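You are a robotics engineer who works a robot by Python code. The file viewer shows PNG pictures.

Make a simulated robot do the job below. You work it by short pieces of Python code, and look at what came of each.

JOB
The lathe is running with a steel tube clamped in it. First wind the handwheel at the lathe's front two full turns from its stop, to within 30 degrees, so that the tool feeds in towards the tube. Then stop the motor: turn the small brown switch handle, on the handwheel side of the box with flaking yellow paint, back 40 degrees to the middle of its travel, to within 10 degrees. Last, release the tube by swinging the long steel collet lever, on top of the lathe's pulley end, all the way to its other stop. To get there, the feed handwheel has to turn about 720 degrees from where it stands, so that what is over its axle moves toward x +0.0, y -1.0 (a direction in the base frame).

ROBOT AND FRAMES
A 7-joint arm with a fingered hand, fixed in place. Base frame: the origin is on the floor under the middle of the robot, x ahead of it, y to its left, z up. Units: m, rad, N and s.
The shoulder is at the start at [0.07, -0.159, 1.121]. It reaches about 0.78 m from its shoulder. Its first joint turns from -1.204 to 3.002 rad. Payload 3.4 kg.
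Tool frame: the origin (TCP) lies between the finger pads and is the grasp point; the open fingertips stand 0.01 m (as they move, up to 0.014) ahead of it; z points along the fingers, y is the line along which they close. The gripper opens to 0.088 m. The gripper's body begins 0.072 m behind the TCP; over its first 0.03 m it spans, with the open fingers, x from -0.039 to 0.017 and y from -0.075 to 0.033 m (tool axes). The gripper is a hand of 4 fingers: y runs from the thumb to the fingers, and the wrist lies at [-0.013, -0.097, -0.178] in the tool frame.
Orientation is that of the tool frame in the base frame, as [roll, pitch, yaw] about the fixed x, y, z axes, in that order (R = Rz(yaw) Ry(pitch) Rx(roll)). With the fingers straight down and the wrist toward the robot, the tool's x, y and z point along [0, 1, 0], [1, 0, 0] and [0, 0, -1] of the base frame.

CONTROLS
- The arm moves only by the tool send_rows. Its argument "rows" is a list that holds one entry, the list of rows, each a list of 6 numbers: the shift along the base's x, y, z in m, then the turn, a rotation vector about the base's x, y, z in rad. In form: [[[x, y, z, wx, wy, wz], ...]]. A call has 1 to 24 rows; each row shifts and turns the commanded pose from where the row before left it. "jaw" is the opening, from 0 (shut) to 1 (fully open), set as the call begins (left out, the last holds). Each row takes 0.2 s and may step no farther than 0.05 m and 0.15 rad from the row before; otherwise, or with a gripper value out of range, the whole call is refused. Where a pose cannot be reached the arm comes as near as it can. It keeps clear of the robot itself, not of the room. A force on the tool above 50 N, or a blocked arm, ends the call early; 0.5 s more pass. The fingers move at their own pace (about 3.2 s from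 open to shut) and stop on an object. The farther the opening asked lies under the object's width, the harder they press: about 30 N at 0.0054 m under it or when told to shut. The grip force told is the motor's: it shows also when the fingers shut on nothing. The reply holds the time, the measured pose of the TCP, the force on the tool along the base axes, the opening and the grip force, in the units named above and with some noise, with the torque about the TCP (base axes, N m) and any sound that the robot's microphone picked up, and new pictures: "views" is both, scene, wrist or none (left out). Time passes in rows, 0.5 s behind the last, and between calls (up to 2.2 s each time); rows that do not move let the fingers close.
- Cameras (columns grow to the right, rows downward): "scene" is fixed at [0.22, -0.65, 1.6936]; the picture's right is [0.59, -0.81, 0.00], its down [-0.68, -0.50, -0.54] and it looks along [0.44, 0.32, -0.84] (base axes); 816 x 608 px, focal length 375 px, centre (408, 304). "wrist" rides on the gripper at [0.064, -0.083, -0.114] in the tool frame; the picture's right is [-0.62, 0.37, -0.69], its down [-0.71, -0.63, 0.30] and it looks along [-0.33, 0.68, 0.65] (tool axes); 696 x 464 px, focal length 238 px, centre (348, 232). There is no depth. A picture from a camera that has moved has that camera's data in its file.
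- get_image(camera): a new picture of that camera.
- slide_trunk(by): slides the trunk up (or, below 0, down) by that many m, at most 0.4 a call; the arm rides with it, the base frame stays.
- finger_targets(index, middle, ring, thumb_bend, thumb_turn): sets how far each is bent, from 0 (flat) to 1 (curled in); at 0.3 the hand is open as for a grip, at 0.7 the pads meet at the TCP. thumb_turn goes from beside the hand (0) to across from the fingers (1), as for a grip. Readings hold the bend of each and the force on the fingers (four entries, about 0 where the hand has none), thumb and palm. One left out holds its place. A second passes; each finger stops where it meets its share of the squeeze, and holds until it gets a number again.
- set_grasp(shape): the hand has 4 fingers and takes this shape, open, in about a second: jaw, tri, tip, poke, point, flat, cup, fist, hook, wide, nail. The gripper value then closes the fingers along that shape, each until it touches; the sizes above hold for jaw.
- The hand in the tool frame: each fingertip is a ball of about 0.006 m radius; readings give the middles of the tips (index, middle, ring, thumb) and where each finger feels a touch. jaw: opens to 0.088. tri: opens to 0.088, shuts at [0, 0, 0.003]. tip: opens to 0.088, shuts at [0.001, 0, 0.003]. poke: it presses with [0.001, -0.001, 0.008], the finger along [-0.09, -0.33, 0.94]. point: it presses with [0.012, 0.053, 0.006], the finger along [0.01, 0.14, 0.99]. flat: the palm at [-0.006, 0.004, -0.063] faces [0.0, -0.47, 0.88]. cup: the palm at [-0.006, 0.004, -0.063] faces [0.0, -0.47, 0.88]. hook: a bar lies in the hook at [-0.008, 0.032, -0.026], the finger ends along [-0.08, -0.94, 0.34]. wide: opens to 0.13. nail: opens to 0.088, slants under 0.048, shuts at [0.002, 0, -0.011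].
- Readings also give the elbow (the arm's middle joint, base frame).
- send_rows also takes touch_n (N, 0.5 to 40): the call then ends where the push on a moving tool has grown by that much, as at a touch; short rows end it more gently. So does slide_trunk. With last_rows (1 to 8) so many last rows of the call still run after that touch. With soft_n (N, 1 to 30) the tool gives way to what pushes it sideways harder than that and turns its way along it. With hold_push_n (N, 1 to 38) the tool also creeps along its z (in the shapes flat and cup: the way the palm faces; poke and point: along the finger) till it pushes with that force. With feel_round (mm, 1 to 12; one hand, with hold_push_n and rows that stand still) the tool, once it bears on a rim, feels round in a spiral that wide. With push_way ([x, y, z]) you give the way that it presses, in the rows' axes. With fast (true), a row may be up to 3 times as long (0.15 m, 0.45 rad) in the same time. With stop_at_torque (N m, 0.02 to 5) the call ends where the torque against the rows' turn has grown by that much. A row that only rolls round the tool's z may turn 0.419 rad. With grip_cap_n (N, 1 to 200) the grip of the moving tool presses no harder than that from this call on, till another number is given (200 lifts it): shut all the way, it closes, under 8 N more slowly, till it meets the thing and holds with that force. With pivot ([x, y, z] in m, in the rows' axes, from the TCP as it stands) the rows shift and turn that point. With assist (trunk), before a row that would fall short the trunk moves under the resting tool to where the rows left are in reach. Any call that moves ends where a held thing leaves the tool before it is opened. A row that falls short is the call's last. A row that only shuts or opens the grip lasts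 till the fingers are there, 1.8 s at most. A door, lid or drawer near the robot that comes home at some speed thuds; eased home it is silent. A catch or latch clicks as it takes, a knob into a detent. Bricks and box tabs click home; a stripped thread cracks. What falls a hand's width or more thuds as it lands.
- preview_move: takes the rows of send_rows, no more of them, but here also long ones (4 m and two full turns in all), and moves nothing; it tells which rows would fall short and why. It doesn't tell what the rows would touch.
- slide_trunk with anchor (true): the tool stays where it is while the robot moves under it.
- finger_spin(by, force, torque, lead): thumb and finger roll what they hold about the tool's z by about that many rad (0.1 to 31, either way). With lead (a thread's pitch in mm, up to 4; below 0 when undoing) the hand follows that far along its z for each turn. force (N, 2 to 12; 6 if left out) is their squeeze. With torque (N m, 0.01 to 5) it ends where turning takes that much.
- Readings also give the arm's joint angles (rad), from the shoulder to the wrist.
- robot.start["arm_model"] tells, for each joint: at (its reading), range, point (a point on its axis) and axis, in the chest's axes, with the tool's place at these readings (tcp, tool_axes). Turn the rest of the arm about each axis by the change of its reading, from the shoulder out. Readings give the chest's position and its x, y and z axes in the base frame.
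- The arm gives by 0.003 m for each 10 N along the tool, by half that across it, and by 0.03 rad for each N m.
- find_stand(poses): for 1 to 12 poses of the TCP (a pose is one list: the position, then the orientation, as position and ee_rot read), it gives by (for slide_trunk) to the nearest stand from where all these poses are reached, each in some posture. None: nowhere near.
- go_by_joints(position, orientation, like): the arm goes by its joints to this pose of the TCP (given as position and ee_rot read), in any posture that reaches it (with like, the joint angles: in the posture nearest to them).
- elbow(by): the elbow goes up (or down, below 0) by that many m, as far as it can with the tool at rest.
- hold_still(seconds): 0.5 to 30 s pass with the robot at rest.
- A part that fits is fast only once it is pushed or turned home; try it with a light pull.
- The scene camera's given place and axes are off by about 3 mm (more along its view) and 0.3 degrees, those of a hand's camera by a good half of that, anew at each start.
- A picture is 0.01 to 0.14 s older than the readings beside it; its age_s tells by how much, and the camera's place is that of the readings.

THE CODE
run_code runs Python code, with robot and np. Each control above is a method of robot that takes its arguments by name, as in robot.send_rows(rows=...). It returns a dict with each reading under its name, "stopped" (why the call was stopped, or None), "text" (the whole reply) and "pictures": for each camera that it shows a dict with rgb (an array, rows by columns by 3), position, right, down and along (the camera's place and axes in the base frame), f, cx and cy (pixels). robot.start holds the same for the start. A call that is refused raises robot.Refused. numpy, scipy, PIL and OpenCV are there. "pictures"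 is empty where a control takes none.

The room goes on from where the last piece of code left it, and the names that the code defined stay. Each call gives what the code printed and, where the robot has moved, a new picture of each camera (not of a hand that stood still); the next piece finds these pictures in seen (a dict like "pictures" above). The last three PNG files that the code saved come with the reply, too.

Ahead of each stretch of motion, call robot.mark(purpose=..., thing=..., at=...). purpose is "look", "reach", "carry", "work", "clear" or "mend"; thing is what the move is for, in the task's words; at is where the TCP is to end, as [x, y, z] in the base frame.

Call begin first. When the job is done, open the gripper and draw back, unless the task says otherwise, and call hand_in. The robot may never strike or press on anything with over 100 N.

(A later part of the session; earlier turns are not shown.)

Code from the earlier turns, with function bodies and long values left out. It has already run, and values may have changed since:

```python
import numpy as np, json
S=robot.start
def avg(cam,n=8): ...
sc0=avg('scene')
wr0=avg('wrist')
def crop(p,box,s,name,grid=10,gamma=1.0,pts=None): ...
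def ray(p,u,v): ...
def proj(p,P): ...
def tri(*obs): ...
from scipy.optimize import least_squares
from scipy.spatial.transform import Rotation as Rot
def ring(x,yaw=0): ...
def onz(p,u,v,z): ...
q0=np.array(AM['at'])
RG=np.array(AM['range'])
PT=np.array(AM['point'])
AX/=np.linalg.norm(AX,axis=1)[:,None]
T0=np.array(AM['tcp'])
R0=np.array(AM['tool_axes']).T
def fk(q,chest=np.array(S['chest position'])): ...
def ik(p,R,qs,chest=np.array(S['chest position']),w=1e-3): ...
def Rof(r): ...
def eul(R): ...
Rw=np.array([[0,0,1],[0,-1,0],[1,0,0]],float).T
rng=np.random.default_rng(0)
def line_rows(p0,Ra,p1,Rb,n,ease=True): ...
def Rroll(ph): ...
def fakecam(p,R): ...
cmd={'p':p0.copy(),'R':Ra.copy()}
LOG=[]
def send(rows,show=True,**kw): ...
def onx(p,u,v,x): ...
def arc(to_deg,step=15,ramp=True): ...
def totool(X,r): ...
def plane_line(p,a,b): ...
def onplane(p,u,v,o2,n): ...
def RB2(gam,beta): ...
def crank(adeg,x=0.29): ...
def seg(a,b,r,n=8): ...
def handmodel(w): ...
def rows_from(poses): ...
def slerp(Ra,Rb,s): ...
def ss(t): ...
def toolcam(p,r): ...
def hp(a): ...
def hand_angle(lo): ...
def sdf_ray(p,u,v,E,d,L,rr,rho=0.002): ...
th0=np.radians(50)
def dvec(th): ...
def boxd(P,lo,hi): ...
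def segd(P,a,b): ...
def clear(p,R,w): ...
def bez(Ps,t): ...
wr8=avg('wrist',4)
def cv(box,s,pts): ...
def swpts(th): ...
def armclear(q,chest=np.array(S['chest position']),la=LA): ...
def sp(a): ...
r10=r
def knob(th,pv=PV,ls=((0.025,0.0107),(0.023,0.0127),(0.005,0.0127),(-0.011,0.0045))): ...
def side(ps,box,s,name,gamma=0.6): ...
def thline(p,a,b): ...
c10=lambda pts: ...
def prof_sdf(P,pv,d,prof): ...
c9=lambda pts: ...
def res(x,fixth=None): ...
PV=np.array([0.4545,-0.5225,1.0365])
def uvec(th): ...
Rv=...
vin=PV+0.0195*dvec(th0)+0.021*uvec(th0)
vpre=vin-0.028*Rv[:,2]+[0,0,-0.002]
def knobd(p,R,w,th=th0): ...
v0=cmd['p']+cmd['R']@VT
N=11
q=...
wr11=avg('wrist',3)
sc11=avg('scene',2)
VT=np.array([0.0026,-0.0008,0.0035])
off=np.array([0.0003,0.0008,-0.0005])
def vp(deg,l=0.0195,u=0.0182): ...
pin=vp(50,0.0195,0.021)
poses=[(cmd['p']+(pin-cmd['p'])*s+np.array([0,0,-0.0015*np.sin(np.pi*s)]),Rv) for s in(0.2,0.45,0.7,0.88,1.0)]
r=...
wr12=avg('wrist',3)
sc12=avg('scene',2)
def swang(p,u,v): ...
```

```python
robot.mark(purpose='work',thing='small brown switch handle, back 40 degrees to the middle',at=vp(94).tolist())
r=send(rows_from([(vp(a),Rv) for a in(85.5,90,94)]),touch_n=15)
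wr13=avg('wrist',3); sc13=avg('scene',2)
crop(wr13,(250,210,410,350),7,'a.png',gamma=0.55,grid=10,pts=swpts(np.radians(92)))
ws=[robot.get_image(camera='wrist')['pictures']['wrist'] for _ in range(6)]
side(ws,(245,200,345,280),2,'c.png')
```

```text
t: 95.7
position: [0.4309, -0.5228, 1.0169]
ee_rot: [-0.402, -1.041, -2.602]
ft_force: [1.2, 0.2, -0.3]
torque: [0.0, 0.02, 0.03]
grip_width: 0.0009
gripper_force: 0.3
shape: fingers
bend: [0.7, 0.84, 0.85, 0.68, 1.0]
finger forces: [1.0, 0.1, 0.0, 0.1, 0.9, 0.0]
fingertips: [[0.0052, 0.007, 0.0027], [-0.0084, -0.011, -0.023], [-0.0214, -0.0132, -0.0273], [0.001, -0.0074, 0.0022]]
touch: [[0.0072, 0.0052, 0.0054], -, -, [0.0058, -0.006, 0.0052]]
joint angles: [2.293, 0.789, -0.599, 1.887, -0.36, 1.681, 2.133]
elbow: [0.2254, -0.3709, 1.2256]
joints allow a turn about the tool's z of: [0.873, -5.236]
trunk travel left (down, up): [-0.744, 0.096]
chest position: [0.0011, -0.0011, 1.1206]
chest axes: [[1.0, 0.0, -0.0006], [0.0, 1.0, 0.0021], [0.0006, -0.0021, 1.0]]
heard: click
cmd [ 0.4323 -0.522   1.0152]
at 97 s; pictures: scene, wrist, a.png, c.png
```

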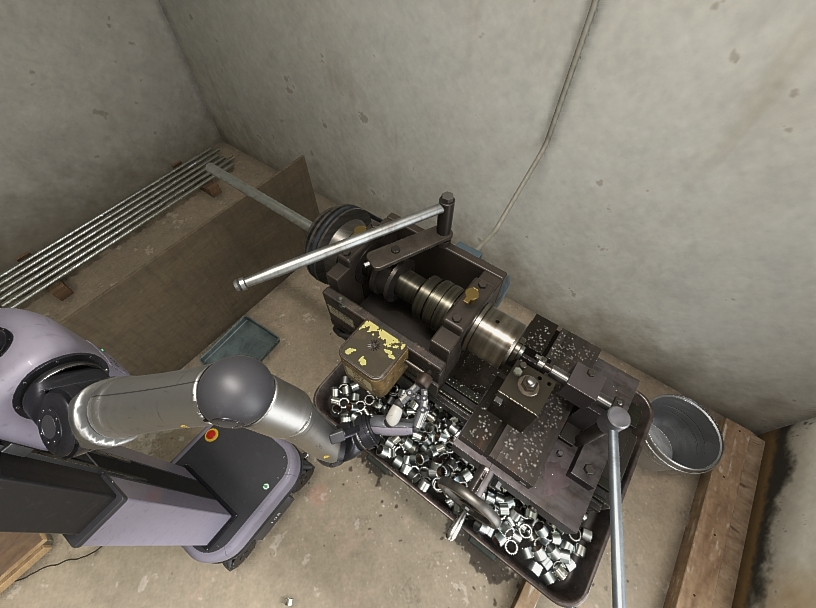

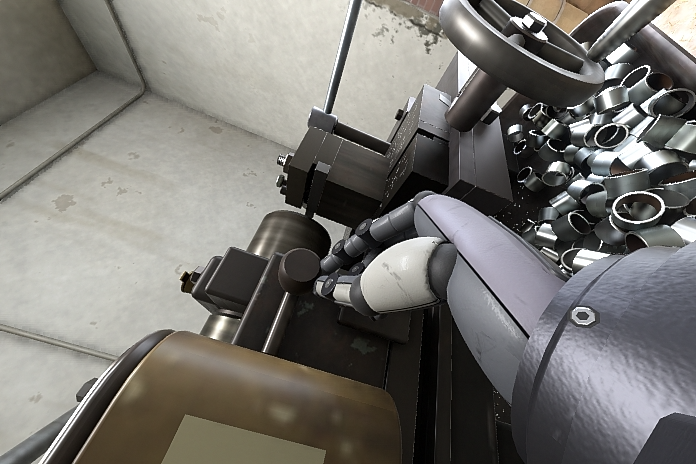

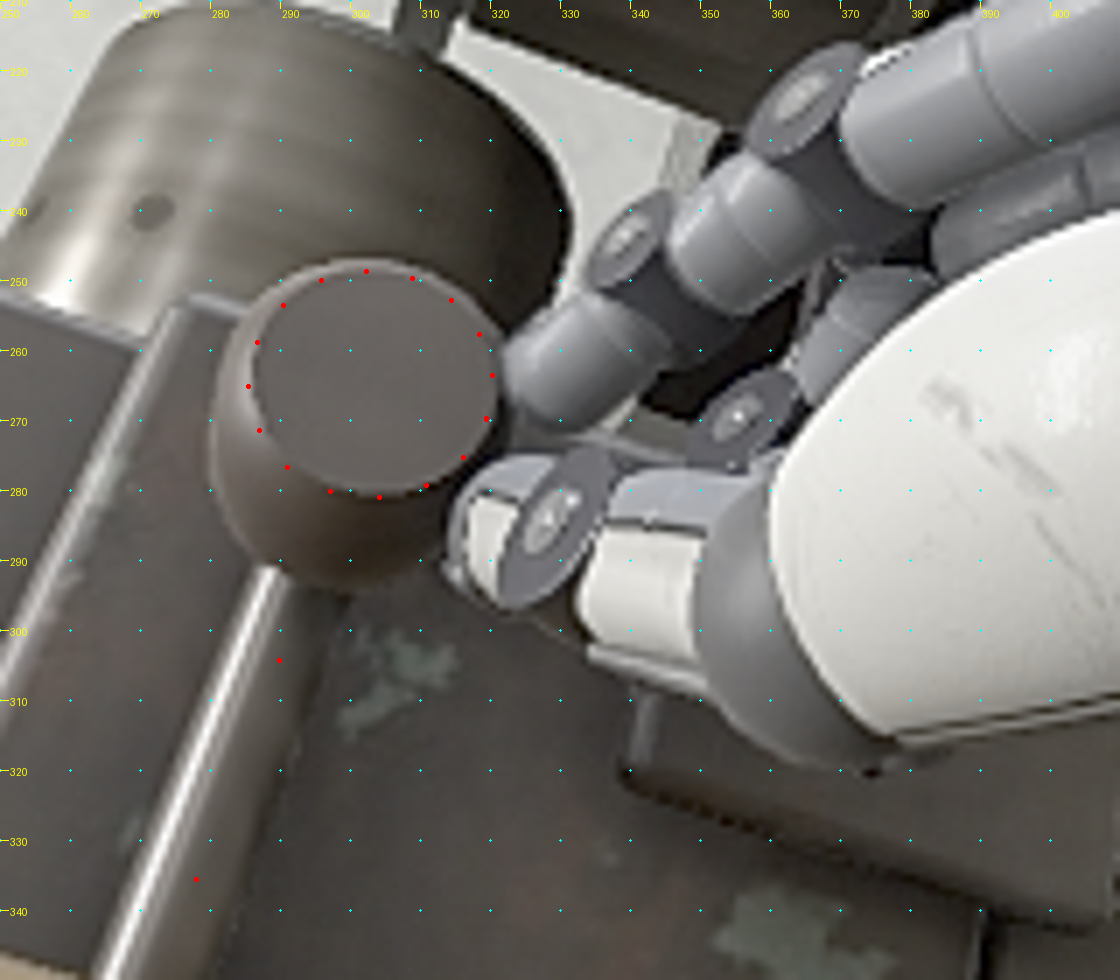

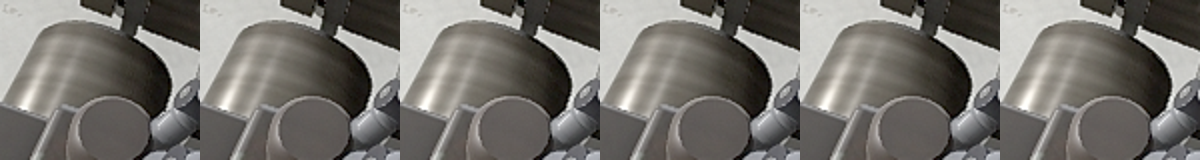

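```python
r13=r
print(swang(wr13,303.3,264.3))
print('post top',tri((sc0,210+950/4,150+183/4),(wr0,150+1077/5,100+287/5)))
print('post foot',tri((sc0,210+938/4,150+325/4),(wr0,150+955/5,100+375/5)))
print('link bolt',tri((sc0,210+741/4,150+396/4),(wr0,150+806/5,100+390/5)))
o,n=plane_line(sc0,(210+240/4,150+493/4),(210+915/4,150+236/4))
for px in((150+190/5,100+358/5),(150+600/5,100+335/5),(150+1030/5,100+309/5)): print(onplane(wr0,*px,o,n))
crop(sc13,(220,180,470,310),5,'a.png',gamma=0.7,grid=10)
crop(sc13,(330,210,470,340),9,'b.png',gamma=0.55,grid=10)
LP=np.array([0.70,-0.388,1.2])
def Rlev(adeg,phi,rho,psi):
    a=np.radians(adeg);L=np.array([np.cos(a),-np.sin(a),0])
    R=Rot.from_rotvec([0,0,-a+np.radians(psi)]).as_matrix()@Rot.from_rotvec([np.radians(rho),0,0]).as_matrix()@Rot.from_rotvec([0,np.radians(phi),0]).as_matrix()@Rw
    return R,L
GL=np.array([-0.005,-0.002,-0.025])
for phi in(50,70,90):
  for rho in(0,25,50):
    for psi in(0,25):
        R,L=Rlev(25,phi,rho,psi);p1=LP-0.345*L-R@GL
        q=np.array(r13['joint angles']);me=0;Qs=[];cl=[]
        for t in np.linspace(0,1,15)[1:]:
            q,e=ik(bez([cmd['p'],[0.33,-0.58,1.05],[0.38,-0.52,1.36],p1-0.16*R[:,2],p1],t),slerp(cmd['R'],R,min(1,t/0.8)),q,w=3e-3);me=max(me,e);Qs.append(q);cl.append(armclear(q))
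        qg=q.copy()
        for a in(15,5,-5,-15):
            R2,L2=Rlev(a,phi,rho,psi);q,e=ik(LP-0.345*L2-R2@GL,R2,q,w=3e-3);me=max(me,e);Qs.append(q)
        Qs=np.array(Qs);mg=np.minimum(Qs-RG[:,0],RG[:,1]-Qs).min(0)
        print(phi,rho,psi,'rot',np.degrees(np.linalg.norm(Rot.from_matrix(R@cmd['R'].T).as_rotvec())).round(),'err',round(me,3),'margin',mg.round(2),'clr',round(min(cl),3),'elbow',fk(qg)[2][3].round(2),'wrist',fk(qg)[2][5].round(2))
```

```text
(np.float64(92.01590443269696), np.float64(-6.886028901314857e-05))
post top (array([ 0.6977, -0.3891,  1.2212]), [array([0.1, 1.7]), array([ 0.5, -1.2])])
post foot (array([ 0.6974, -0.3912,  1.1321]), [array([-0. ,  0.9]), array([ 0.2, -0.6])])
link bolt (array([ 0.5961, -0.3424,  1.1371]), [array([-0.1,  1.2]), array([ 0.4, -0.9])])
[ 0.3538 -0.2293  1.2065]
[ 0.4581 -0.2803  1.2072]
[ 0.6717 -0.3825  1.2063]
50 0 0 rot 82.0 err 0.121 margin [0.   0.   1.34 0.16 1.46 0.4  0.  ] clr 0.101 elbow [ 0.14 -0.06  1.37] wrist [ 0.42 -0.12  1.3 ]
50 0 25 rot 79.0 err 0.152 margin [0.   0.   1.04 0.23 0.96 0.38 0.  ] clr 0.04 elbow [ 0.14 -0.06  1.37] wrist [ 0.39 -0.2   1.31]
50 25 0 rot 75.0 err 0.189 margin [0.   0.   1.27 0.06 1.45 0.41 0.  ] clr 0.096 elbow [ 0.14 -0.06  1.38] wrist [ 0.39 -0.21  1.35]
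50 25 25 rot 77.0 err 0.131 margin [0.   0.   0.2  0.17 1.11 0.   0.  ] clr 0.032 elbow [ 0.33 -0.07  1.2 ] wrist [ 0.2  -0.3   1.32]
50 50 0 rot 75.0 err 0.203 margin [0.   0.   1.22 0.   1.41 0.41 0.  ] clr 0.025 elbow [ 0.14 -0.07  1.38] wrist [ 0.33 -0.28  1.35]
50 50 25 rot 82.0 err 0.146 margin [0.   0.   0.54 0.12 0.98 0.   0.  ] clr 0.05 elbow [ 0.3  -0.08  1.26] wrist [ 0.18 -0.34  1.27]
70 0 0 rot 100.0 err 0.153 margin [0.   0.   1.3  0.23 1.28 0.43 0.  ] clr 0.105 elbow [ 0.14 -0.06  1.37] wrist [ 0.42 -0.14  1.34]
70 0 25 rot 98.0 err 0.103 margin [0.28 0.   0.   0.31 1.09 0.04 0.  ] clr 0.024 elbow [ 0.33 -0.06  1.13] wrist [ 0.28 -0.25  1.36]
70 25 0 rot 93.0 err 0.171 margin [0.   0.   0.01 0.18 0.81 0.   0.  ] clr 0.022 elbow [ 0.33 -0.07  1.17] wrist [ 0.2  -0.26  1.34]
70 25 25 rot 96.0 err 0.11 margin [0.14 0.   0.24 0.41 0.96 0.   0.  ] clr 0.026 elbow [ 0.33 -0.07  1.19] wrist [ 0.27 -0.3   1.36]
70 50 0 rot 90.0 err 0.185 margin [0.   0.   0.39 0.08 0.8  0.   0.  ] clr 0.047 elbow [ 0.31 -0.07  1.24] wrist [ 0.16 -0.32  1.29]
70 50 25 rot 99.0 err 0.123 margin [0.15 0.   0.58 0.39 0.7  0.   0.  ] clr 0.045 elbow [ 0.3  -0.08  1.26] wrist [ 0.25 -0.36  1.31]
90 0 0 rot 119.0 err 0.146 margin [0.   0.   0.   0.29 0.64 0.   0.  ] clr -0.019 elbow [ 0.33 -0.07  1.14] wrist [ 0.33 -0.24  1.38]
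90 0 25 rot 118.0 err 0.084 margin [0.33 0.   0.   0.35 0.89 0.01 0.  ] clr 0.014 elbow [ 0.33 -0.06  1.13] wrist [ 0.36 -0.23  1.38]
90 25 0 rot 111.0 err 0.148 margin [0.   0.   0.13 0.38 0.68 0.   0.  ] clr 0.002 elbow [ 0.33 -0.07  1.16] wrist [ 0.28 -0.28  1.36]
90 25 25 rot 116.0 err 0.091 margin [0.38 0.   0.31 0.44 0.8  0.   0.  ] clr 0.029 elbow [ 0.33 -0.07  1.18] wrist [ 0.34 -0.3   1.37]
90 50 0 rot 107.0 err 0.161 margin [0.   0.   0.5  0.34 0.68 0.   0.  ] clr 0.035 elbow [ 0.31 -0.07  1.24] wrist [ 0.24 -0.35  1.32]
90 50 25 rot 117.0 err 0.099 margin [0.21 0.   0.62 0.51 0.46 0.   0.  ] clr 0.044 elbow [ 0.3  -0.08  1.26] wrist [ 0.32 -0.36  1.34]
at 97 s; pictures: a.png, b.png
```

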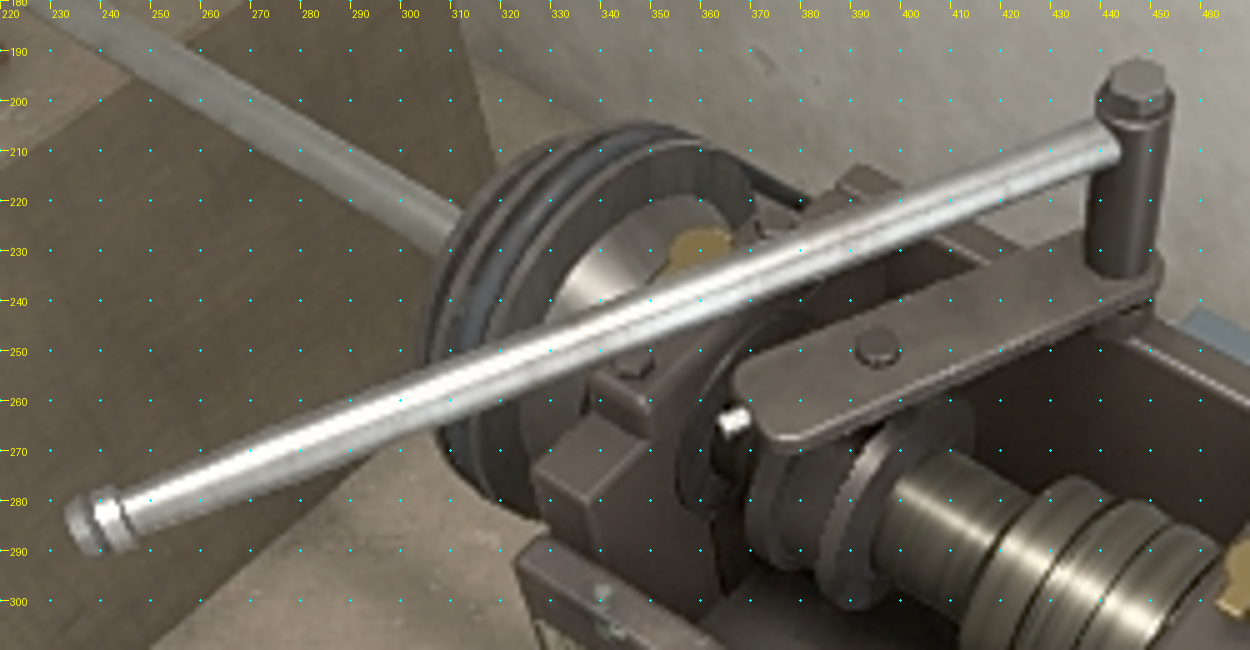

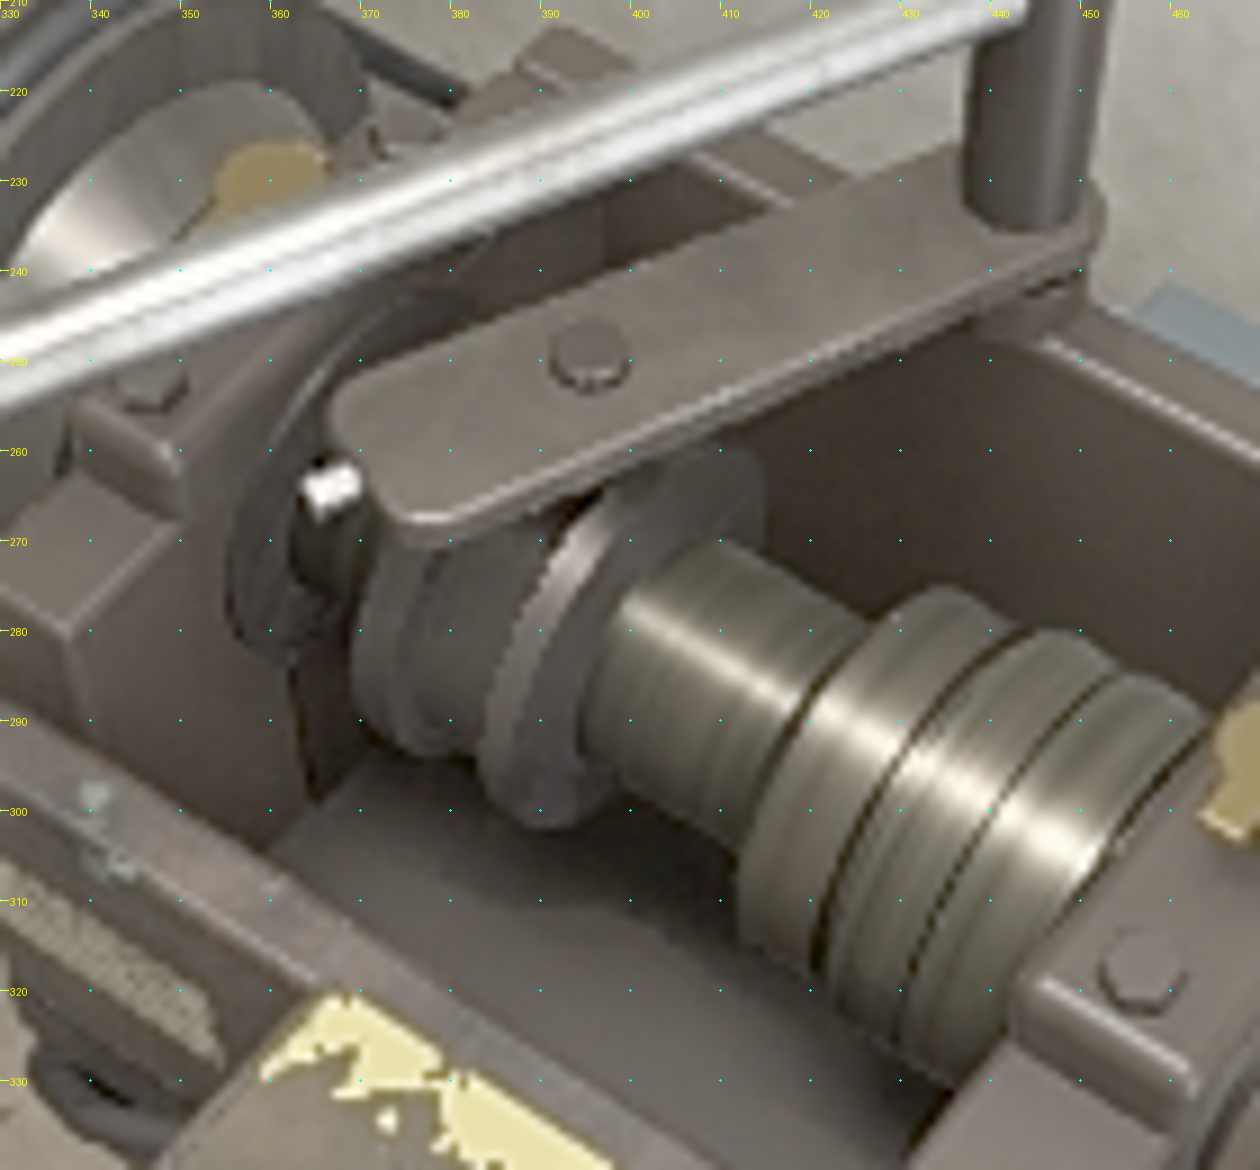

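```python
LP=np.array([0.698,-0.391,1.2055]);LA=np.array([0.336,-0.221,1.2055]);LB=LP.copy()
A0=np.degrees(np.arctan2(LA[1]-LP[1],LP[0]-LA[0]));print(A0,np.linalg.norm(LA-LP))
def rod(a,t):
    K=np.array([[0,-a[2],a[1]],[a[2],0,-a[0]],[-a[1],a[0],0]]);return np.eye(3)+np.sin(t)*K+(1-np.cos(t))*K@K
CH=np.array(S['chest position'])
def fkj(q,chest=CH):
    R=np.eye(3);t=np.zeros(3);pts=np.zeros((7,3));ax=np.zeros((7,3))
    for i in range(7):
        pts[i]=R@PT[i]+t+chest;ax[i]=R@AX[i];Ri=rod(AX[i],q[i]-q0[i]);t=t+R@(PT[i]-Ri@PT[i]);R=R@Ri
    p=R@T0+t+chest
    return p,R@R0,pts,np.r_[np.cross(ax,p-pts).T,0.3*ax.T]
def ikf(p,R,q,chest=CH,it=12):
    q=q.copy()
    for _ in range(it):
        a,b,_,J=fkj(q,chest);E=R@b.T;e=np.r_[p-a,0.15*np.array([E[2,1]-E[1,2],E[0,2]-E[2,0],E[1,0]-E[0,1]])]
        if e@e<1e-8:break
        dq=J.T@np.linalg.solve(J@J.T+1e-4*np.eye(6),e)
        blk=((q<=RG[:,0]+1e-6)&(dq<0))|((q>=RG[:,1]-1e-6)&(dq>0))
        if blk.any(): J=J*~blk;dq=J.T@np.linalg.solve(J@J.T+1e-4*np.eye(6),e)
        q=np.clip(q+dq*min(1,0.3/np.abs(dq).max()),RG[:,0],RG[:,1])
    return q,np.sqrt(e@e)
out=[];qs=np.array(r13['joint angles'])
for phi in(-130,-110,-90,-70,-50,-30,0,30,50,70,90,110,130):
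  for rho in range(-180,180,20):
    for psi in(-25,0,25,45):
        R,L=Rlev(A0,phi,rho,psi);rot=np.degrees(np.linalg.norm(Rot.from_matrix(R@cmd['R'].T).as_rotvec()))
        if rot>165: continue
        p1=LP-0.36*L-R@GL;q=qs.copy();ok=True;Qs=[]
        for t in np.linspace(0,1,11)[1:]:
            q,e=ikf(bez([cmd['p'],[0.33,-0.55,1.08],p1-0.12*R[:,2],p1],t),slerp(cmd['R'],R,t),q);Qs.append(q)
            if e>0.02: ok=False;break
        if not ok or e>0.002: continue
        qg=q.copy();W=[q]
        for a in(15,5,-5,-15):
            R2,L2=Rlev(a,phi,rho,psi);q,e=ikf(LP-0.36*L2-R2@GL,R2,q);W.append(q)
            if e>0.002: ok=False;break
        if not ok: continue
        W=np.array(W);mg=np.minimum(W-RG[:,0],RG[:,1]-W).min(0)
        out.append((rot,phi,rho,psi,mg[1:].min(),min(armclear(x,la=LA) for x in Qs),qg))
out.sort(key=lambda x:x[0]);print(len(out))
for o_ in [x for x in out if x[5]>0.02][:70]:
    P=fkj(o_[6])[2];print(round(o_[0]),o_[1:4],'mg',round(o_[4],2),'clr',round(o_[5],3),o_[6].round(1),'el',P[3].round(2),'wr',P[5].round(2))
```

```text
25.155372433868347 0.3999299938739278
17
67 (-70, -40, 45) mg 0.28 clr 0.122 [ 2.5  1.4  0.2  2.2 -1.6  1.7  1. ] el [ 0.12 -0.44  1.14] wr [ 0.34 -0.27  1.03]
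96 (-110, -60, 0) mg 0.0 clr 0.112 [ 2.5  1.2  0.2  1.9 -1.9  1.9  0.7] el [ 0.15 -0.42  1.19] wr [ 0.39 -0.33  1.05]
96 (-110, -40, 45) mg 0.0 clr 0.104 [ 1.4  1.2  1.6  1.9 -1.9  2.   1.4] el [ 0.2  -0.41  1.09] wr [ 0.43 -0.23  1.04]
at 97 s; pictures: none, as the robot has not moved
```

```python
def Ldir(a): a=np.radians(a);return np.array([np.cos(a),-np.sin(a),0])
def envclear(q,chest=CH):
    P=fkj(q,chest)[2];t=np.linspace(0,1,15)[:,None]
    pts=np.r_[P[2]+(P[3]-P[2])*t,P[3]+(P[5]-P[3])*t]
    return min(boxd(pts,[0.385,-0.468,0.98],[0.47,-0.368,1.076]).min(),boxd(pts,[0.44,-0.54,0.8],[0.72,-0.22,1.07]).min(),boxd(pts,[0.48,-0.25,0.95],[0.70,-0.1,1.17]).min())-0.045
out=[]
for phi in range(-110,-35,10):
  for rho in range(-70,11,10):
    for psi in(10,20,30,40):
        R,L=Rlev(A0,phi,rho,psi);obl=np.degrees(np.arccos(-R[:,0]@L))
        if obl>43: continue
        rot=np.degrees(np.linalg.norm(Rot.from_matrix(R@cmd['R'].T).as_rotvec()))
        p1=LP-0.335*L-R@GL;q=qs.copy();ok=True;Qs=[]
        for t in np.linspace(0,1,13)[1:]:
            q,e=ikf(bez([cmd['p'],[0.31,-0.55,1.02],[0.33,-0.4,1.13],p1-0.10*R[:,2],p1],t),slerp(cmd['R'],R,t),q);Qs.append(q)
            if e>0.02: ok=False;break
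        if not ok or e>0.002: continue
        qg=q.copy();W=[q]
        for a in(15,5,-5,-15):
            q,e=ikf(LP-0.335*Ldir(a)-R@GL,R,q);W.append(q)
        W=np.array(W);mg=np.minimum(W-RG[:,0],RG[:,1]-W)
        out.append((rot,phi,rho,psi,obl,mg[0,1:].min(),mg[:,1:].min(),min(envclear(x) for x in list(W)+Qs),qg,W[-1]))
out.sort(key=lambda x:-x[5]);print(len(out))
for o_ in out[:40]:
    P=fkj(o_[8])[2];print(round(o_[0]),o_[1:4],'obl',round(o_[4]),'mg',round(o_[5],2),round(o_[6],2),'env',round(o_[7],3),o_[8].round(1),o_[9].round(1),'el',P[3].round(2),'wr',P[5].round(2))
```

```text
29
74 (-70, -50, 40) obl 27 mg 0.33 0.0 env -0.004 [ 2.6  1.4  0.2  2.1 -1.7  1.7  1. ] [ 2.9  1.3 -0.4  1.4 -1.5  2.   1.8] el [ 0.13 -0.43  1.16] wr [ 0.36 -0.31  1.04]
85 (-80, -60, 30) obl 22 mg 0.32 0.07 env -0.023 [ 2.5  1.3  0.2  2.  -1.8  1.7  1. ] [ 2.6  1.4  0.1  1.2 -1.7  1.9  1.7] el [ 0.13 -0.43  1.16] wr [ 0.38 -0.33  1.05]
72 (-70, -50, 30) obl 19 mg 0.3 0.0 env 0.0 [ 2.7  1.3  0.   2.1 -1.6  1.7  0.8] [ 2.9  1.2 -0.5  1.5 -1.4  2.   1.6] el [ 0.13 -0.43  1.17] wr [ 0.35 -0.3   1.04]
83 (-80, -60, 20) obl 12 mg 0.27 0.0 env -0.011 [ 2.7  1.3 -0.   2.  -1.7  1.7  0.8] [ 2.9  1.3 -0.3  1.3 -1.6  2.   1.5] el [ 0.13 -0.43  1.19] wr [ 0.37 -0.33  1.05]
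97 (-100, -70, 10) obl 20 mg 0.26 0.0 env -0.04 [ 2.6  1.3  0.2  1.8 -2.   1.7  0.9] [ 1.8  1.4  1.1  1.  -2.   2.   1.7] el [ 0.14 -0.43  1.18] wr [ 0.4  -0.36  1.07]
82 (-70, -60, 40) obl 24 mg 0.26 0.0 env -0.011 [ 2.7  1.2 -0.   2.  -1.7  1.7  1. ] [ 2.8  1.4 -0.2  1.2 -1.7  2.   1.8] el [ 0.13 -0.42  1.2 ] wr [ 0.37 -0.34  1.05]
94 (-90, -70, 20) obl 20 mg 0.26 0.0 env -0.037 [ 2.7  1.2  0.1  1.9 -1.9  1.8  1. ] [ 2.1  1.4  0.6  1.  -1.9  2.   1.8] el [ 0.14 -0.42  1.19] wr [ 0.39 -0.36  1.06]
60 (-60, -40, 40) obl 30 mg 0.24 0.0 env 0.02 [ 2.8  1.2 -0.1  2.2 -1.4  1.8  0.8] [ 3.   1.1 -0.7  1.6 -1.1  2.   1.7] el [ 0.13 -0.42  1.2 ] wr [ 0.33 -0.28  1.04]
95 (-80, -70, 40) obl 31 mg 0.24 0.0 env -0.044 [ 2.6  1.2  0.2  1.8 -1.9  1.8  1.2] [ 1.7  1.4  1.2  0.9 -2.   2.   2. ] el [ 0.15 -0.42  1.19] wr [ 0.4  -0.36  1.06]
92 (-80, -70, 30) obl 21 mg 0.23 0.0 env -0.037 [ 2.8  1.2 -0.1  1.9 -1.8  1.8  1. ] [ 2.4  1.4  0.3  1.  -1.8  2.   1.8] el [ 0.14 -0.42  1.21] wr [ 0.39 -0.36  1.06]
80 (-70, -60, 30) obl 16 mg 0.21 0.0 env -0.001 [ 2.8  1.1 -0.2  2.1 -1.6  1.8  0.8] [ 2.9  1.3 -0.4  1.3 -1.5  2.   1.6] el [ 0.13 -0.41  1.22] wr [ 0.36 -0.33  1.05]
91 (-70, -70, 40) obl 22 mg 0.2 0.0 env -0.036 [ 2.8  1.1 -0.1  1.9 -1.8  1.8  1. ] [ 2.6  1.4  0.1  1.1 -1.8  2.   1.8] el [ 0.14 -0.41  1.23] wr [ 0.38 -0.36  1.07]
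52 (-60, -30, 40) obl 35 mg 0.2 0.0 env 0.026 [ 2.6  1.4  0.1  2.3 -1.3  1.7  0.8] [ 3.   1.  -0.7  1.8 -1.   2.   1.8] el [ 0.13 -0.43  1.16] wr [ 0.32 -0.25  1.04]
69 (-60, -50, 40) obl 25 mg 0.2 0.0 env 0.015 [ 2.8  1.1 -0.2  2.2 -1.5  1.8  0.9] [ 2.9  1.1 -0.6  1.5 -1.3  2.   1.7] el [ 0.13 -0.41  1.23] wr [ 0.34 -0.31  1.05]
93 (-90, -70, 10) obl 10 mg 0.2 0.0 env -0.029 [ 2.8  1.1 -0.2  2.  -1.8  1.8  0.8] [ 2.7  1.4 -0.   1.1 -1.8  2.   1.6] el [ 0.14 -0.41  1.23] wr [ 0.37 -0.36  1.06]
90 (-80, -70, 20) obl 11 mg 0.18 0.0 env -0.023 [ 2.8  1.1 -0.2  2.  -1.7  1.8  0.8] [ 2.8  1.3 -0.2  1.2 -1.8  2.   1.6] el [ 0.14 -0.41  1.24] wr [ 0.37 -0.36  1.06]
97 (-90, -70, 30) obl 30 mg 0.18 0.0 env -0.051 [ 2.5  1.2  0.2  1.8 -1.9  1.8  1.1] [ 1.4  1.4  1.5  0.9 -2.   2.   2. ] el [ 0.15 -0.42  1.19] wr [ 0.41 -0.36  1.06]
78 (-60, -60, 40) obl 20 mg 0.17 0.0 env 0.007 [ 2.9  1.  -0.3  2.1 -1.5  1.8  0.9] [ 2.9  1.2 -0.5  1.4 -1.5  2.   1.6] el [ 0.14 -0.4   1.25] wr [ 0.35 -0.33  1.06]
88 (-70, -70, 30) obl 13 mg 0.16 0.0 env -0.017 [ 2.9  1.  -0.3  2.  -1.7  1.8  0.8] [ 2.9  1.3 -0.3  1.2 -1.7  2.   1.6] el [ 0.14 -0.4   1.25] wr [ 0.36 -0.36  1.07]
87 (-60, -70, 40) obl 15 mg 0.14 0.0 env -0.011 [ 2.9  0.9 -0.3  2.  -1.6  1.9  0.9] [ 2.9  1.3 -0.4  1.2 -1.7  2.   1.6] el [ 0.14 -0.39  1.27] wr [ 0.35 -0.36  1.07]
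45 (-60, -20, 40) obl 39 mg 0.13 0.13 env 0.044 [ 2.5  1.3  0.3  2.4 -1.1  1.9  0.8] [ 2.4  2.1  0.8  1.9 -1.7  1.   1.5] el [ 0.14 -0.43  1.17] wr [ 0.32 -0.23  1.05]
56 (-50, -40, 40) obl 32 mg 0.13 0.0 env 0.044 [ 2.9  1.  -0.3  2.3 -1.2  1.9  0.8] [ 3.   0.9 -0.8  1.7 -1.1  2.   1.7] el [ 0.13 -0.4   1.25] wr [ 0.31 -0.28  1.05]
65 (-50, -50, 40) obl 25 mg 0.12 0.0 env 0.038 [ 2.9  0.9 -0.3  2.3 -1.3  1.9  0.8] [ 3.   1.  -0.8  1.6 -1.2  2.   1.6] el [ 0.13 -0.39  1.27] wr [ 0.31 -0.3   1.05]
75 (-50, -60, 40) obl 19 mg 0.11 0.0 env 0.031 [ 2.9  0.9 -0.4  2.2 -1.4  1.9  0.8] [ 2.9  1.1 -0.7  1.5 -1.4  2.   1.5] el [ 0.14 -0.38  1.29] wr [ 0.32 -0.33  1.06]
84 (-50, -70, 40) obl 13 mg 0.11 0.0 env 0.016 [ 2.9  0.8 -0.5  2.1 -1.5  1.9  0.8] [ 2.9  1.1 -0.7  1.3 -1.5  2.   1.5] el [ 0.14 -0.37  1.3 ] wr [ 0.33 -0.35  1.07]
47 (-50, -30, 40) obl 37 mg 0.1 0.0 env 0.051 [ 2.9  1.1 -0.2  2.4 -1.1  1.9  0.8] [ 3.   0.9 -0.8  1.9 -0.9  2.   1.7] el [ 0.13 -0.41  1.24] wr [ 0.3  -0.25  1.05]
63 (-40, -50, 40) obl 30 mg 0.09 0.0 env 0.065 [ 2.9  0.8 -0.4  2.4 -1.1  1.9  0.8] [ 2.9  0.9 -0.9  1.7 -1.1  2.   1.5] el [ 0.14 -0.36  1.31] wr [ 0.29 -0.3   1.07]
53 (-40, -40, 40) obl 36 mg 0.07 0.0 env 0.074 [ 2.9  0.8 -0.4  2.4 -1.   1.9  0.8] [ 2.9  0.8 -0.9  1.8 -1.   1.9  1.6] el [ 0.13 -0.37  1.3 ] wr [ 0.28 -0.27  1.06]
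43 (-40, -30, 40) obl 42 mg 0.01 0.0 env 0.082 [ 3.   0.9 -0.3  2.5 -0.9  1.9  0.8] [ 2.9  0.7 -0.9  1.9 -0.8  1.9  1.7] el [ 0.13 -0.39  1.28] wr [ 0.28 -0.25  1.07]
at 97 s; pictures: none, as the robot has not moved
```

```python
import time
def solve_grip(qinit,a,sgn,chest=CH,mgn=0.4,maxobl=28,qref=None,wq=0.01,rad=0.355):
    L=Ldir(a);tgt=LP-rad*L;la=LP-0.4*L
    def rs(q):
        p,R,P,_=fkj(q,chest)
        return np.r_[10*(p+R@GL-tgt),3*max(0,np.arccos(np.clip(sgn*R[:,0]@L,-1,1))-np.radians(maxobl)),
            np.maximum(0,mgn-np.minimum(q-RG[:,0],RG[:,1]-q))*np.array([.3,1,1,1,1,1,1]),5*max(0,0.06-envclear(q,chest)),5*max(0,0.05-armclear(q,chest,la)),max(0,0.4-abs(q[5])),3*max(0,P[3][1]+0.22),wq*(q-(qs if qref is None else qref))]
    f=least_squares(rs,qinit,max_nfev=40);return f.x,f.cost
t0=time.time();sols=[]
for i in range(60):
    sgn=1 if i%2 else -1
    qi=qs if i<2 else (np.clip(qs+rng.normal(0,1.0,7),RG[:,0],RG[:,1]) if i<35 else rng.uniform(RG[:,0],RG[:,1]))
    q,c=solve_grip(qi,A0,sgn)
    if c<0.02: sols.append((np.linalg.norm(q-qs),c,sgn,q))
    if time.time()-t0>45: break
sols.sort(key=lambda x:x[0])
for d_,c,sgn,q in sols[:25]:
    p,R,P,_=fkj(q);print(round(d_,2),round(c,4),sgn,q.round(2),'rot',np.degrees(np.linalg.norm(Rot.from_matrix(R@cmd['R'].T).as_rotvec())).round(),'y',R[:,1].round(2),'z',R[:,2].round(2),'el',P[3].round(2),'wr',P[5].round(2))
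```

```text
2.22 0.0048 -1 [ 2.38  1.48  0.41  2.19 -1.69  1.62  0.9 ] rot 69.0 y [ 0.16 -0.7   0.7 ] z [0.16 0.72 0.68] el [ 0.11 -0.44  1.13] wr [ 0.34 -0.28  1.03]
2.25 0.0102 -1 [ 3.02  0.15 -0.61  1.74 -2.33  1.63  1.66] rot 146.0 y [0.64 0.75 0.19] z [-0.23  0.42 -0.88] el [ 0.13 -0.22  1.39] wr [ 0.36 -0.38  1.32]
2.33 0.01 -1 [ 3.02  0.15 -0.56  1.7  -2.43  1.63  1.72] rot 151.0 y [0.62 0.78 0.09] z [-0.3   0.33 -0.89] el [ 0.13 -0.22  1.39] wr [ 0.37 -0.37  1.33]
2.61 0.0044 -1 [ 1.8   1.51  1.01  2.18 -1.73  1.6   0.91] rot 70.0 y [ 0.15 -0.71  0.69] z [0.14 0.71 0.69] el [ 0.11 -0.44  1.12] wr [ 0.35 -0.28  1.03]
3.12 0.0097 -1 [3.01 0.23 0.22 1.7  2.46 1.63 2.6 ] rot 148.0 y [ 0.44  0.22 -0.87] z [-0.5  -0.74 -0.44] el [ 0.13 -0.22  1.39] wr [ 0.42 -0.15  1.36]
3.12 0.0097 -1 [3.01 0.23 0.22 1.7  2.46 1.63 2.6 ] rot 148.0 y [ 0.44  0.22 -0.87] z [-0.5  -0.74 -0.44] el [ 0.13 -0.22  1.39] wr [ 0.42 -0.15  1.36]
3.12 0.0097 -1 [3.01 0.23 0.22 1.7  2.46 1.63 2.6 ] rot 148.0 y [ 0.44  0.22 -0.87] z [-0.5  -0.74 -0.44] el [ 0.13 -0.22  1.39] wr [ 0.42 -0.15  1.36]
3.12 0.0097 -1 [3.01 0.23 0.22 1.7  2.46 1.63 2.6 ] rot 148.0 y [ 0.44  0.22 -0.87] z [-0.5  -0.74 -0.44] el [ 0.13 -0.22  1.39] wr [ 0.42 -0.15  1.36]
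3.12 0.0097 -1 [3.01 0.23 0.22 1.7  2.46 1.63 2.6 ] rot 148.0 y [ 0.44  0.22 -0.87] z [-0.5  -0.74 -0.44] el [ 0.13 -0.22  1.39] wr [ 0.42 -0.15  1.36]
3.26 0.0005 -1 [2.57 1.59 1.37 2.11 2.03 1.33 2.51] rot 174.0 y [0.38 0.92 0.14] z [ 0.48 -0.07 -0.87] el [ 0.09 -0.44  1.14] wr [ 0.27 -0.32  1.33]
3.29 0.0098 -1 [ 0.67  0.08 -2.28  2.15  1.78  1.63  2.6 ] rot 115.0 y [-0.04  0.23  0.97] z [ 0.59  0.79 -0.16] el [ 0.26 -0.2   0.92] wr [ 0.29 -0.39  1.14]
3.34 0.0006 1 [ 2.34  1.93  1.04  2.11 -0.03 -0.87  1.46] rot 116.0 y [ 0.54  0.61 -0.59] z [0.1  0.65 0.76] el [ 0.03 -0.43  1.06] wr [ 0.3  -0.39  1.14]
3.52 0.0006 1 [ 2.57  1.89  1.16  2.11 -0.7  -1.1   2.42] rot 109.0 y [ 0.24  0.32 -0.92] z [0.43 0.81 0.4 ] el [ 0.04 -0.43  1.06] wr [ 0.28 -0.39  1.23]
3.73 0.0007 -1 [ 1.26  1.89  1.89  2.12 -2.46  0.91  1.51] rot 101.0 y [0.35 0.07 0.93] z [ 0.3   0.94 -0.18] el [ 0.01 -0.43  1.15] wr [ 0.3  -0.39  1.14]
3.75 0.0007 -1 [ 1.25  1.89  1.9   2.11 -2.46  0.92  1.46] rot 102.0 y [0.31 0.09 0.95] z [ 0.32  0.93 -0.19] el [ 0.01 -0.43  1.15] wr [ 0.3  -0.39  1.14]
3.77 0.0007 -1 [ 1.28  1.89  1.87  2.12 -2.46  0.94  1.23] rot 109.0 y [0.14 0.15 0.98] z [ 0.43  0.88 -0.2 ] el [ 0.01 -0.43  1.15] wr [ 0.3  -0.39  1.14]
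3.8 0.0007 1 [2.57 1.52 1.39 2.11 2.   1.61 0.07] rot 92.0 y [-0.21 -0.22 -0.95] z [ 0.77  0.56 -0.3 ] el [ 0.1  -0.44  1.15] wr [ 0.27 -0.3   1.34]
3.8 0.0007 1 [2.57 1.52 1.39 2.11 2.   1.61 0.07] rot 92.0 y [-0.21 -0.22 -0.95] z [ 0.77  0.56 -0.3 ] el [ 0.1  -0.44  1.15] wr [ 0.27 -0.3   1.34]
3.8 0.0007 1 [2.57 1.52 1.39 2.11 2.   1.61 0.07] rot 92.0 y [-0.21 -0.22 -0.95] z [ 0.77  0.56 -0.3 ] el [ 0.1  -0.44  1.15] wr [ 0.27 -0.3   1.34]
3.87 0.0008 -1 [-0.17  1.63 -2.17  2.11  1.97  1.4   2.6 ] rot 178.0 y [0.45 0.89 0.02] z [ 0.43 -0.19 -0.88] el [ 0.09 -0.44  1.16] wr [ 0.27 -0.3   1.34]
3.95 0.0156 1 [ 0.56  0.09 -2.31  2.18  1.88  1.65  0.12] rot 147.0 y [ 0.02  0.91 -0.41] z [0.48 0.35 0.81] el [ 0.23 -0.21  0.9 ] wr [ 0.29 -0.38  1.12]
3.95 0.0156 1 [ 0.56  0.09 -2.31  2.18  1.88  1.65  0.12] rot 147.0 y [ 0.02  0.91 -0.41] z [0.48 0.35 0.81] el [ 0.23 -0.21  0.9 ] wr [ 0.29 -0.38  1.12]
3.95 0.0156 1 [ 0.56  0.09 -2.31  2.18  1.88  1.65  0.12] rot 147.0 y [ 0.02  0.91 -0.41] z [0.48 0.35 0.81] el [ 0.23 -0.21  0.9 ] wr [ 0.29 -0.38  1.12]
3.95 0.0156 1 [ 0.56  0.09 -2.31  2.18  1.88  1.65  0.12] rot 147.0 y [ 0.02  0.91 -0.41] z [0.48 0.35 0.81] el [ 0.23 -0.21  0.9 ] wr [ 0.29 -0.38  1.12]
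3.99 0.0008 -1 [-0.58  1.76 -1.75  2.07  1.92  1.59  2.6 ] rot 169.0 y [ 0.44  0.87 -0.22] z [ 0.34 -0.38 -0.86] el [ 0.12 -0.43  1.19] wr [ 0.29 -0.27  1.36]
at 97 s; pictures: none, as the robot has not moved
```

```python
GL=np.array([-0.003,-0.002,-0.027]);RL=0.358
qg,c=solve_grip(sols[0][3],A0,-1,mgn=0.35,maxobl=22,rad=RL,wq=0.02);pG,RG0,P,_=fkj(qg)
print(qg.round(2),RG0.round(2),P[5],envclear(qg),RG0.T@Ldir(A0))
def lp(a,k=0.25,tilt=0.35):
    R=Rot.from_rotvec([0,np.radians(tilt*min(A0-a,30)),0]).as_matrix()@Rot.from_rotvec([0,0,np.radians(k*max(0,5-a))]).as_matrix()@RG0
    return LP-RL*Ldir(a)-R@GL,R
pG,_=lp(A0);pP=pG-0.062*RG0[:,2]
p0_=cmd['p'].copy()
back=[(p0_+[-0.003,0,-0.003],Rv),(p0_+[-0.012,0,-0.005],Rv),(p0_+[-0.028,-0.001,-0.005],Rv)]
ctrl=[back[-1][0],[0.34,-0.53,1.02],[0.32,-0.45,1.13],pP-0.05*RG0[:,2],pP]
N=15;poses=list(back)
for i in range(1,N+1):
    t=i/N;s=0.7*t+0.3*np.sin(t*np.pi/2)
    poses.append((bez(ctrl,s),slerp(Rv,RG0,0.5*t+0.5*ss(t))))
q=qs.copy()
for i,(p,R) in enumerate(poses+[(pG,RG0)]):
    q,e=ikf(p,R,q);c=clear(p,R,min(0.06,0.0054*(i+1)));print(i,p,round(e,3),q.round(2),'box',c['box'],'wheel',c['wheel'],'lev',c['lever'],'knob',knobd(p,R,min(0.06,0.0054*(i+1)),np.pi/2),round(envclear(q),3),round(armclear(q,la=LA),3))
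for a in(20,15,10,5,0,-5,-10,-15,-20,-25):
    p,R=lp(a);q,e=ikf(p,R,q);c=clear(p,R,0.01);print(a,p,round(e,3),q.round(2),'box',c['box'],round(envclear(q),3),(R.T@Ldir(a)).round(2),fkj(q)[2][5])
rows=rows_from(poses+[(pG,RG0)]+[lp(a) for a in(15,5,-5,-15,-25)])
print(robot.preview_move(rows=[rows])['text'])
```

```text
[ 2.49  1.45  0.29  2.21 -1.66  1.66  0.76] [[-0.97  0.07  0.23]
 [ 0.12 -0.71  0.7 ]
 [ 0.21  0.7   0.68]] [ 0.3416 -0.2783  1.0342] 0.053356323118826474 [-0.9274  0.3642 -0.0855]
0 [ 0.4293 -0.522   1.0122] 0.0 [ 2.27  0.81 -0.58  1.88 -0.36  1.69  2.13] box 0.013 wheel 0.081 lev 0.268 knob 0.0019 0.084 0.123
1 [ 0.4203 -0.522   1.0102] 0.0 [ 2.27  0.81 -0.6   1.89 -0.37  1.72  2.14] box 0.013 wheel 0.078 lev 0.272 knob 0.0075 0.093 0.125
2 [ 0.4043 -0.523   1.0102] 0.0 [ 2.29  0.82 -0.65  1.92 -0.39  1.75  2.16] box 0.02 wheel 0.076 lev 0.278 knob 0.0205 0.107 0.128
3 [ 0.3858 -0.5221  1.0165] 0.0 [ 2.29  0.84 -0.69  1.94 -0.42  1.83  2.17] box 0.025 wheel 0.077 lev 0.284 knob 0.0325 0.121 0.132
4 [ 0.3707 -0.5151  1.0282] 0.0 [ 2.31  0.84 -0.72  1.97 -0.44  1.93  2.17] box 0.026 wheel 0.084 lev 0.276 knob 0.0379 0.13 0.134
5 [ 0.359  -0.5026  1.0431] 0.0 [ 2.37  0.87 -0.75  2.01 -0.49  2.01  2.11] box 0.025 wheel 0.097 lev 0.261 knob 0.0454 0.139 0.143
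6 [ 0.3503 -0.4854  1.0599] 0.0 [ 2.63  0.99 -0.84  2.05 -0.72  2.    1.89] box 0.032 wheel 0.113 lev 0.241 knob 0.0524 0.146 0.178
7 [ 0.3447 -0.4644  1.0771] 0.0 [ 2.82  1.06 -0.91  2.1  -0.87  2.01  1.74] box 0.02 wheel 0.135 lev 0.217 knob 0.0632 0.143 0.195
8 [ 0.3416 -0.4406  1.0937] 0.004 [ 2.97  1.11 -0.96  2.13 -1.    2.01  1.6 ] box 0.014 wheel 0.159 lev 0.191 knob 0.0786 0.134 0.205
9 [ 0.3407 -0.4153  1.1092] 0.019 [ 2.97  1.14 -0.87  2.12 -1.08  2.01  1.49] box 0.025 wheel 0.185 lev 0.164 knob 0.096 0.112 0.207
10 [ 0.3415 -0.3894  1.1232] 0.026 [ 2.97  1.21 -0.78  2.12 -1.19  2.01  1.35] box 0.034 wheel 0.211 lev 0.137 knob 0.113 0.091 0.209
11 [ 0.3437 -0.3641  1.1355] 0.025 [ 2.97  1.27 -0.69  2.13 -1.3   2.01  1.21] box 0.035 wheel 0.233 lev 0.112 knob 0.1254 0.076 0.211
12 [ 0.3468 -0.3402  1.1462] 0.018 [ 2.97  1.3  -0.63  2.15 -1.41  2.01  1.11] box 0.032 wheel 0.248 lev 0.09 knob 0.1401 0.068 0.209
13 [ 0.3503 -0.3186  1.1554] 0.009 [ 2.97  1.3  -0.59  2.17 -1.49  2.01  1.03] box 0.03 wheel 0.258 lev 0.071 knob 0.1555 0.062 0.2
14 [ 0.354  -0.2999  1.1635] 0.0 [ 2.97  1.3  -0.55  2.17 -1.55  2.    0.97] box 0.031 wheel 0.265 lev 0.055 knob 0.1704 0.056 0.192
15 [ 0.3575 -0.2845  1.1708] 0.0 [ 2.95  1.36 -0.46  2.15 -1.62  1.94  0.92] box 0.035 wheel 0.27 lev 0.043 knob 0.1731 0.045 0.185
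16 [ 0.3605 -0.2726  1.1775] 0.0 [ 2.94  1.41 -0.39  2.13 -1.69  1.87  0.89] box 0.032 wheel 0.273 lev 0.033 knob 0.1745 0.036 0.18
17 [ 0.363  -0.2643  1.1839] 0.0 [ 2.94  1.45 -0.32  2.12 -1.74  1.81  0.89] box 0.03 wheel 0.276 lev 0.025 knob 0.1742 0.029 0.174
18 [ 0.3775 -0.221   1.2258] 0.003 [ 2.97  1.88 -0.    2.22 -1.9   1.26  0.85] box 0.06 wheel 0.325 lev 0.01 knob 0.2068 0.055 0.123
20 [ 0.3658 -0.2508  1.2257] 0.0 [ 2.62  1.87  0.34  2.22 -1.88  1.28  0.95] box 0.043 0.041 [-0.94  0.33  0.  ] [ 0.3237 -0.3079  1.0356]
15 [ 0.357  -0.2806  1.2256] 0.0 [ 2.48  1.99  0.54  2.2  -1.94  1.19  1.09] box 0.032 0.037 [-0.95  0.29  0.08] [ 0.3091 -0.3377  1.0369]
10 [ 0.3508 -0.3111  1.2254] 0.0 [ 2.4   2.06  0.68  2.16 -1.99  1.13  1.24] box 0.031 0.043 [-0.95  0.26  0.17] [ 0.2972 -0.3683  1.0383]
5 [ 0.3474 -0.342   1.2252] 0.0 [ 2.34  2.1   0.77  2.1  -2.02  1.1   1.37] box 0.038 0.052 [-0.94  0.22  0.25] [ 0.2881 -0.3992  1.0398]
0 [ 0.3462 -0.3731  1.2251] 0.0 [ 2.3   2.11  0.85  2.02 -2.06  1.1   1.52] box 0.042 0.057 [-0.93  0.19  0.32] [ 0.2825 -0.4311  1.0414]
-5 [ 0.3478 -0.4043  1.225 ] 0.0 [ 2.27  2.09  0.9   1.91 -2.08  1.11  1.65] box 0.043 0.06 [-0.91  0.17  0.38] [ 0.2799 -0.463   1.043 ]
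-10 [ 0.3515 -0.4352  1.2251] 0.0 [ 2.28  2.04  0.9   1.78 -2.09  1.16  1.76] box 0.04 0.059 [-0.9   0.12  0.43] [ 0.2849 -0.4946  1.0428]
-15 [ 0.3578 -0.4656  1.2251] 0.0 [ 2.29  1.97  0.87  1.62 -2.09  1.23  1.87] box 0.046 0.064 [-0.88  0.07  0.47] [ 0.2925 -0.5258  1.0427]
-20 [ 0.3668 -0.4954  1.2252] 0.0 [ 2.32  1.87  0.81  1.45 -2.06  1.31  1.96] box 0.06 0.076 [-0.86  0.02  0.51] [ 0.3028 -0.5562  1.0425]
-25 [ 0.3784 -0.5242  1.2253] 0.0 [ 2.36  1.74  0.68  1.25 -1.96  1.42  2.05] box 0.078 0.087 [-0.84 -0.03  0.54] [ 0.3157 -0.5857  1.0423]
would fall short: row 9, 10, 11, 12, 13, 14, 15, 16, 17, 18, 19, 20, 21, 22, 23, 24 (row 9: joint 1, 6 at its end (1 is at the shoulder); short by 0.005 m and 0.017 rad; another posture of the arm reaches the last pose; with assist the robot looks for a place from which the rows are in reach)
fingertips at the last pose, as now bent (base frame): [[0.376, -0.526, 1.233], [0.377, -0.533, 1.203], [0.386, -0.535, 1.191], [0.377, -0.517, 1.223]]
at 97 s; pictures: scene, wrist
```

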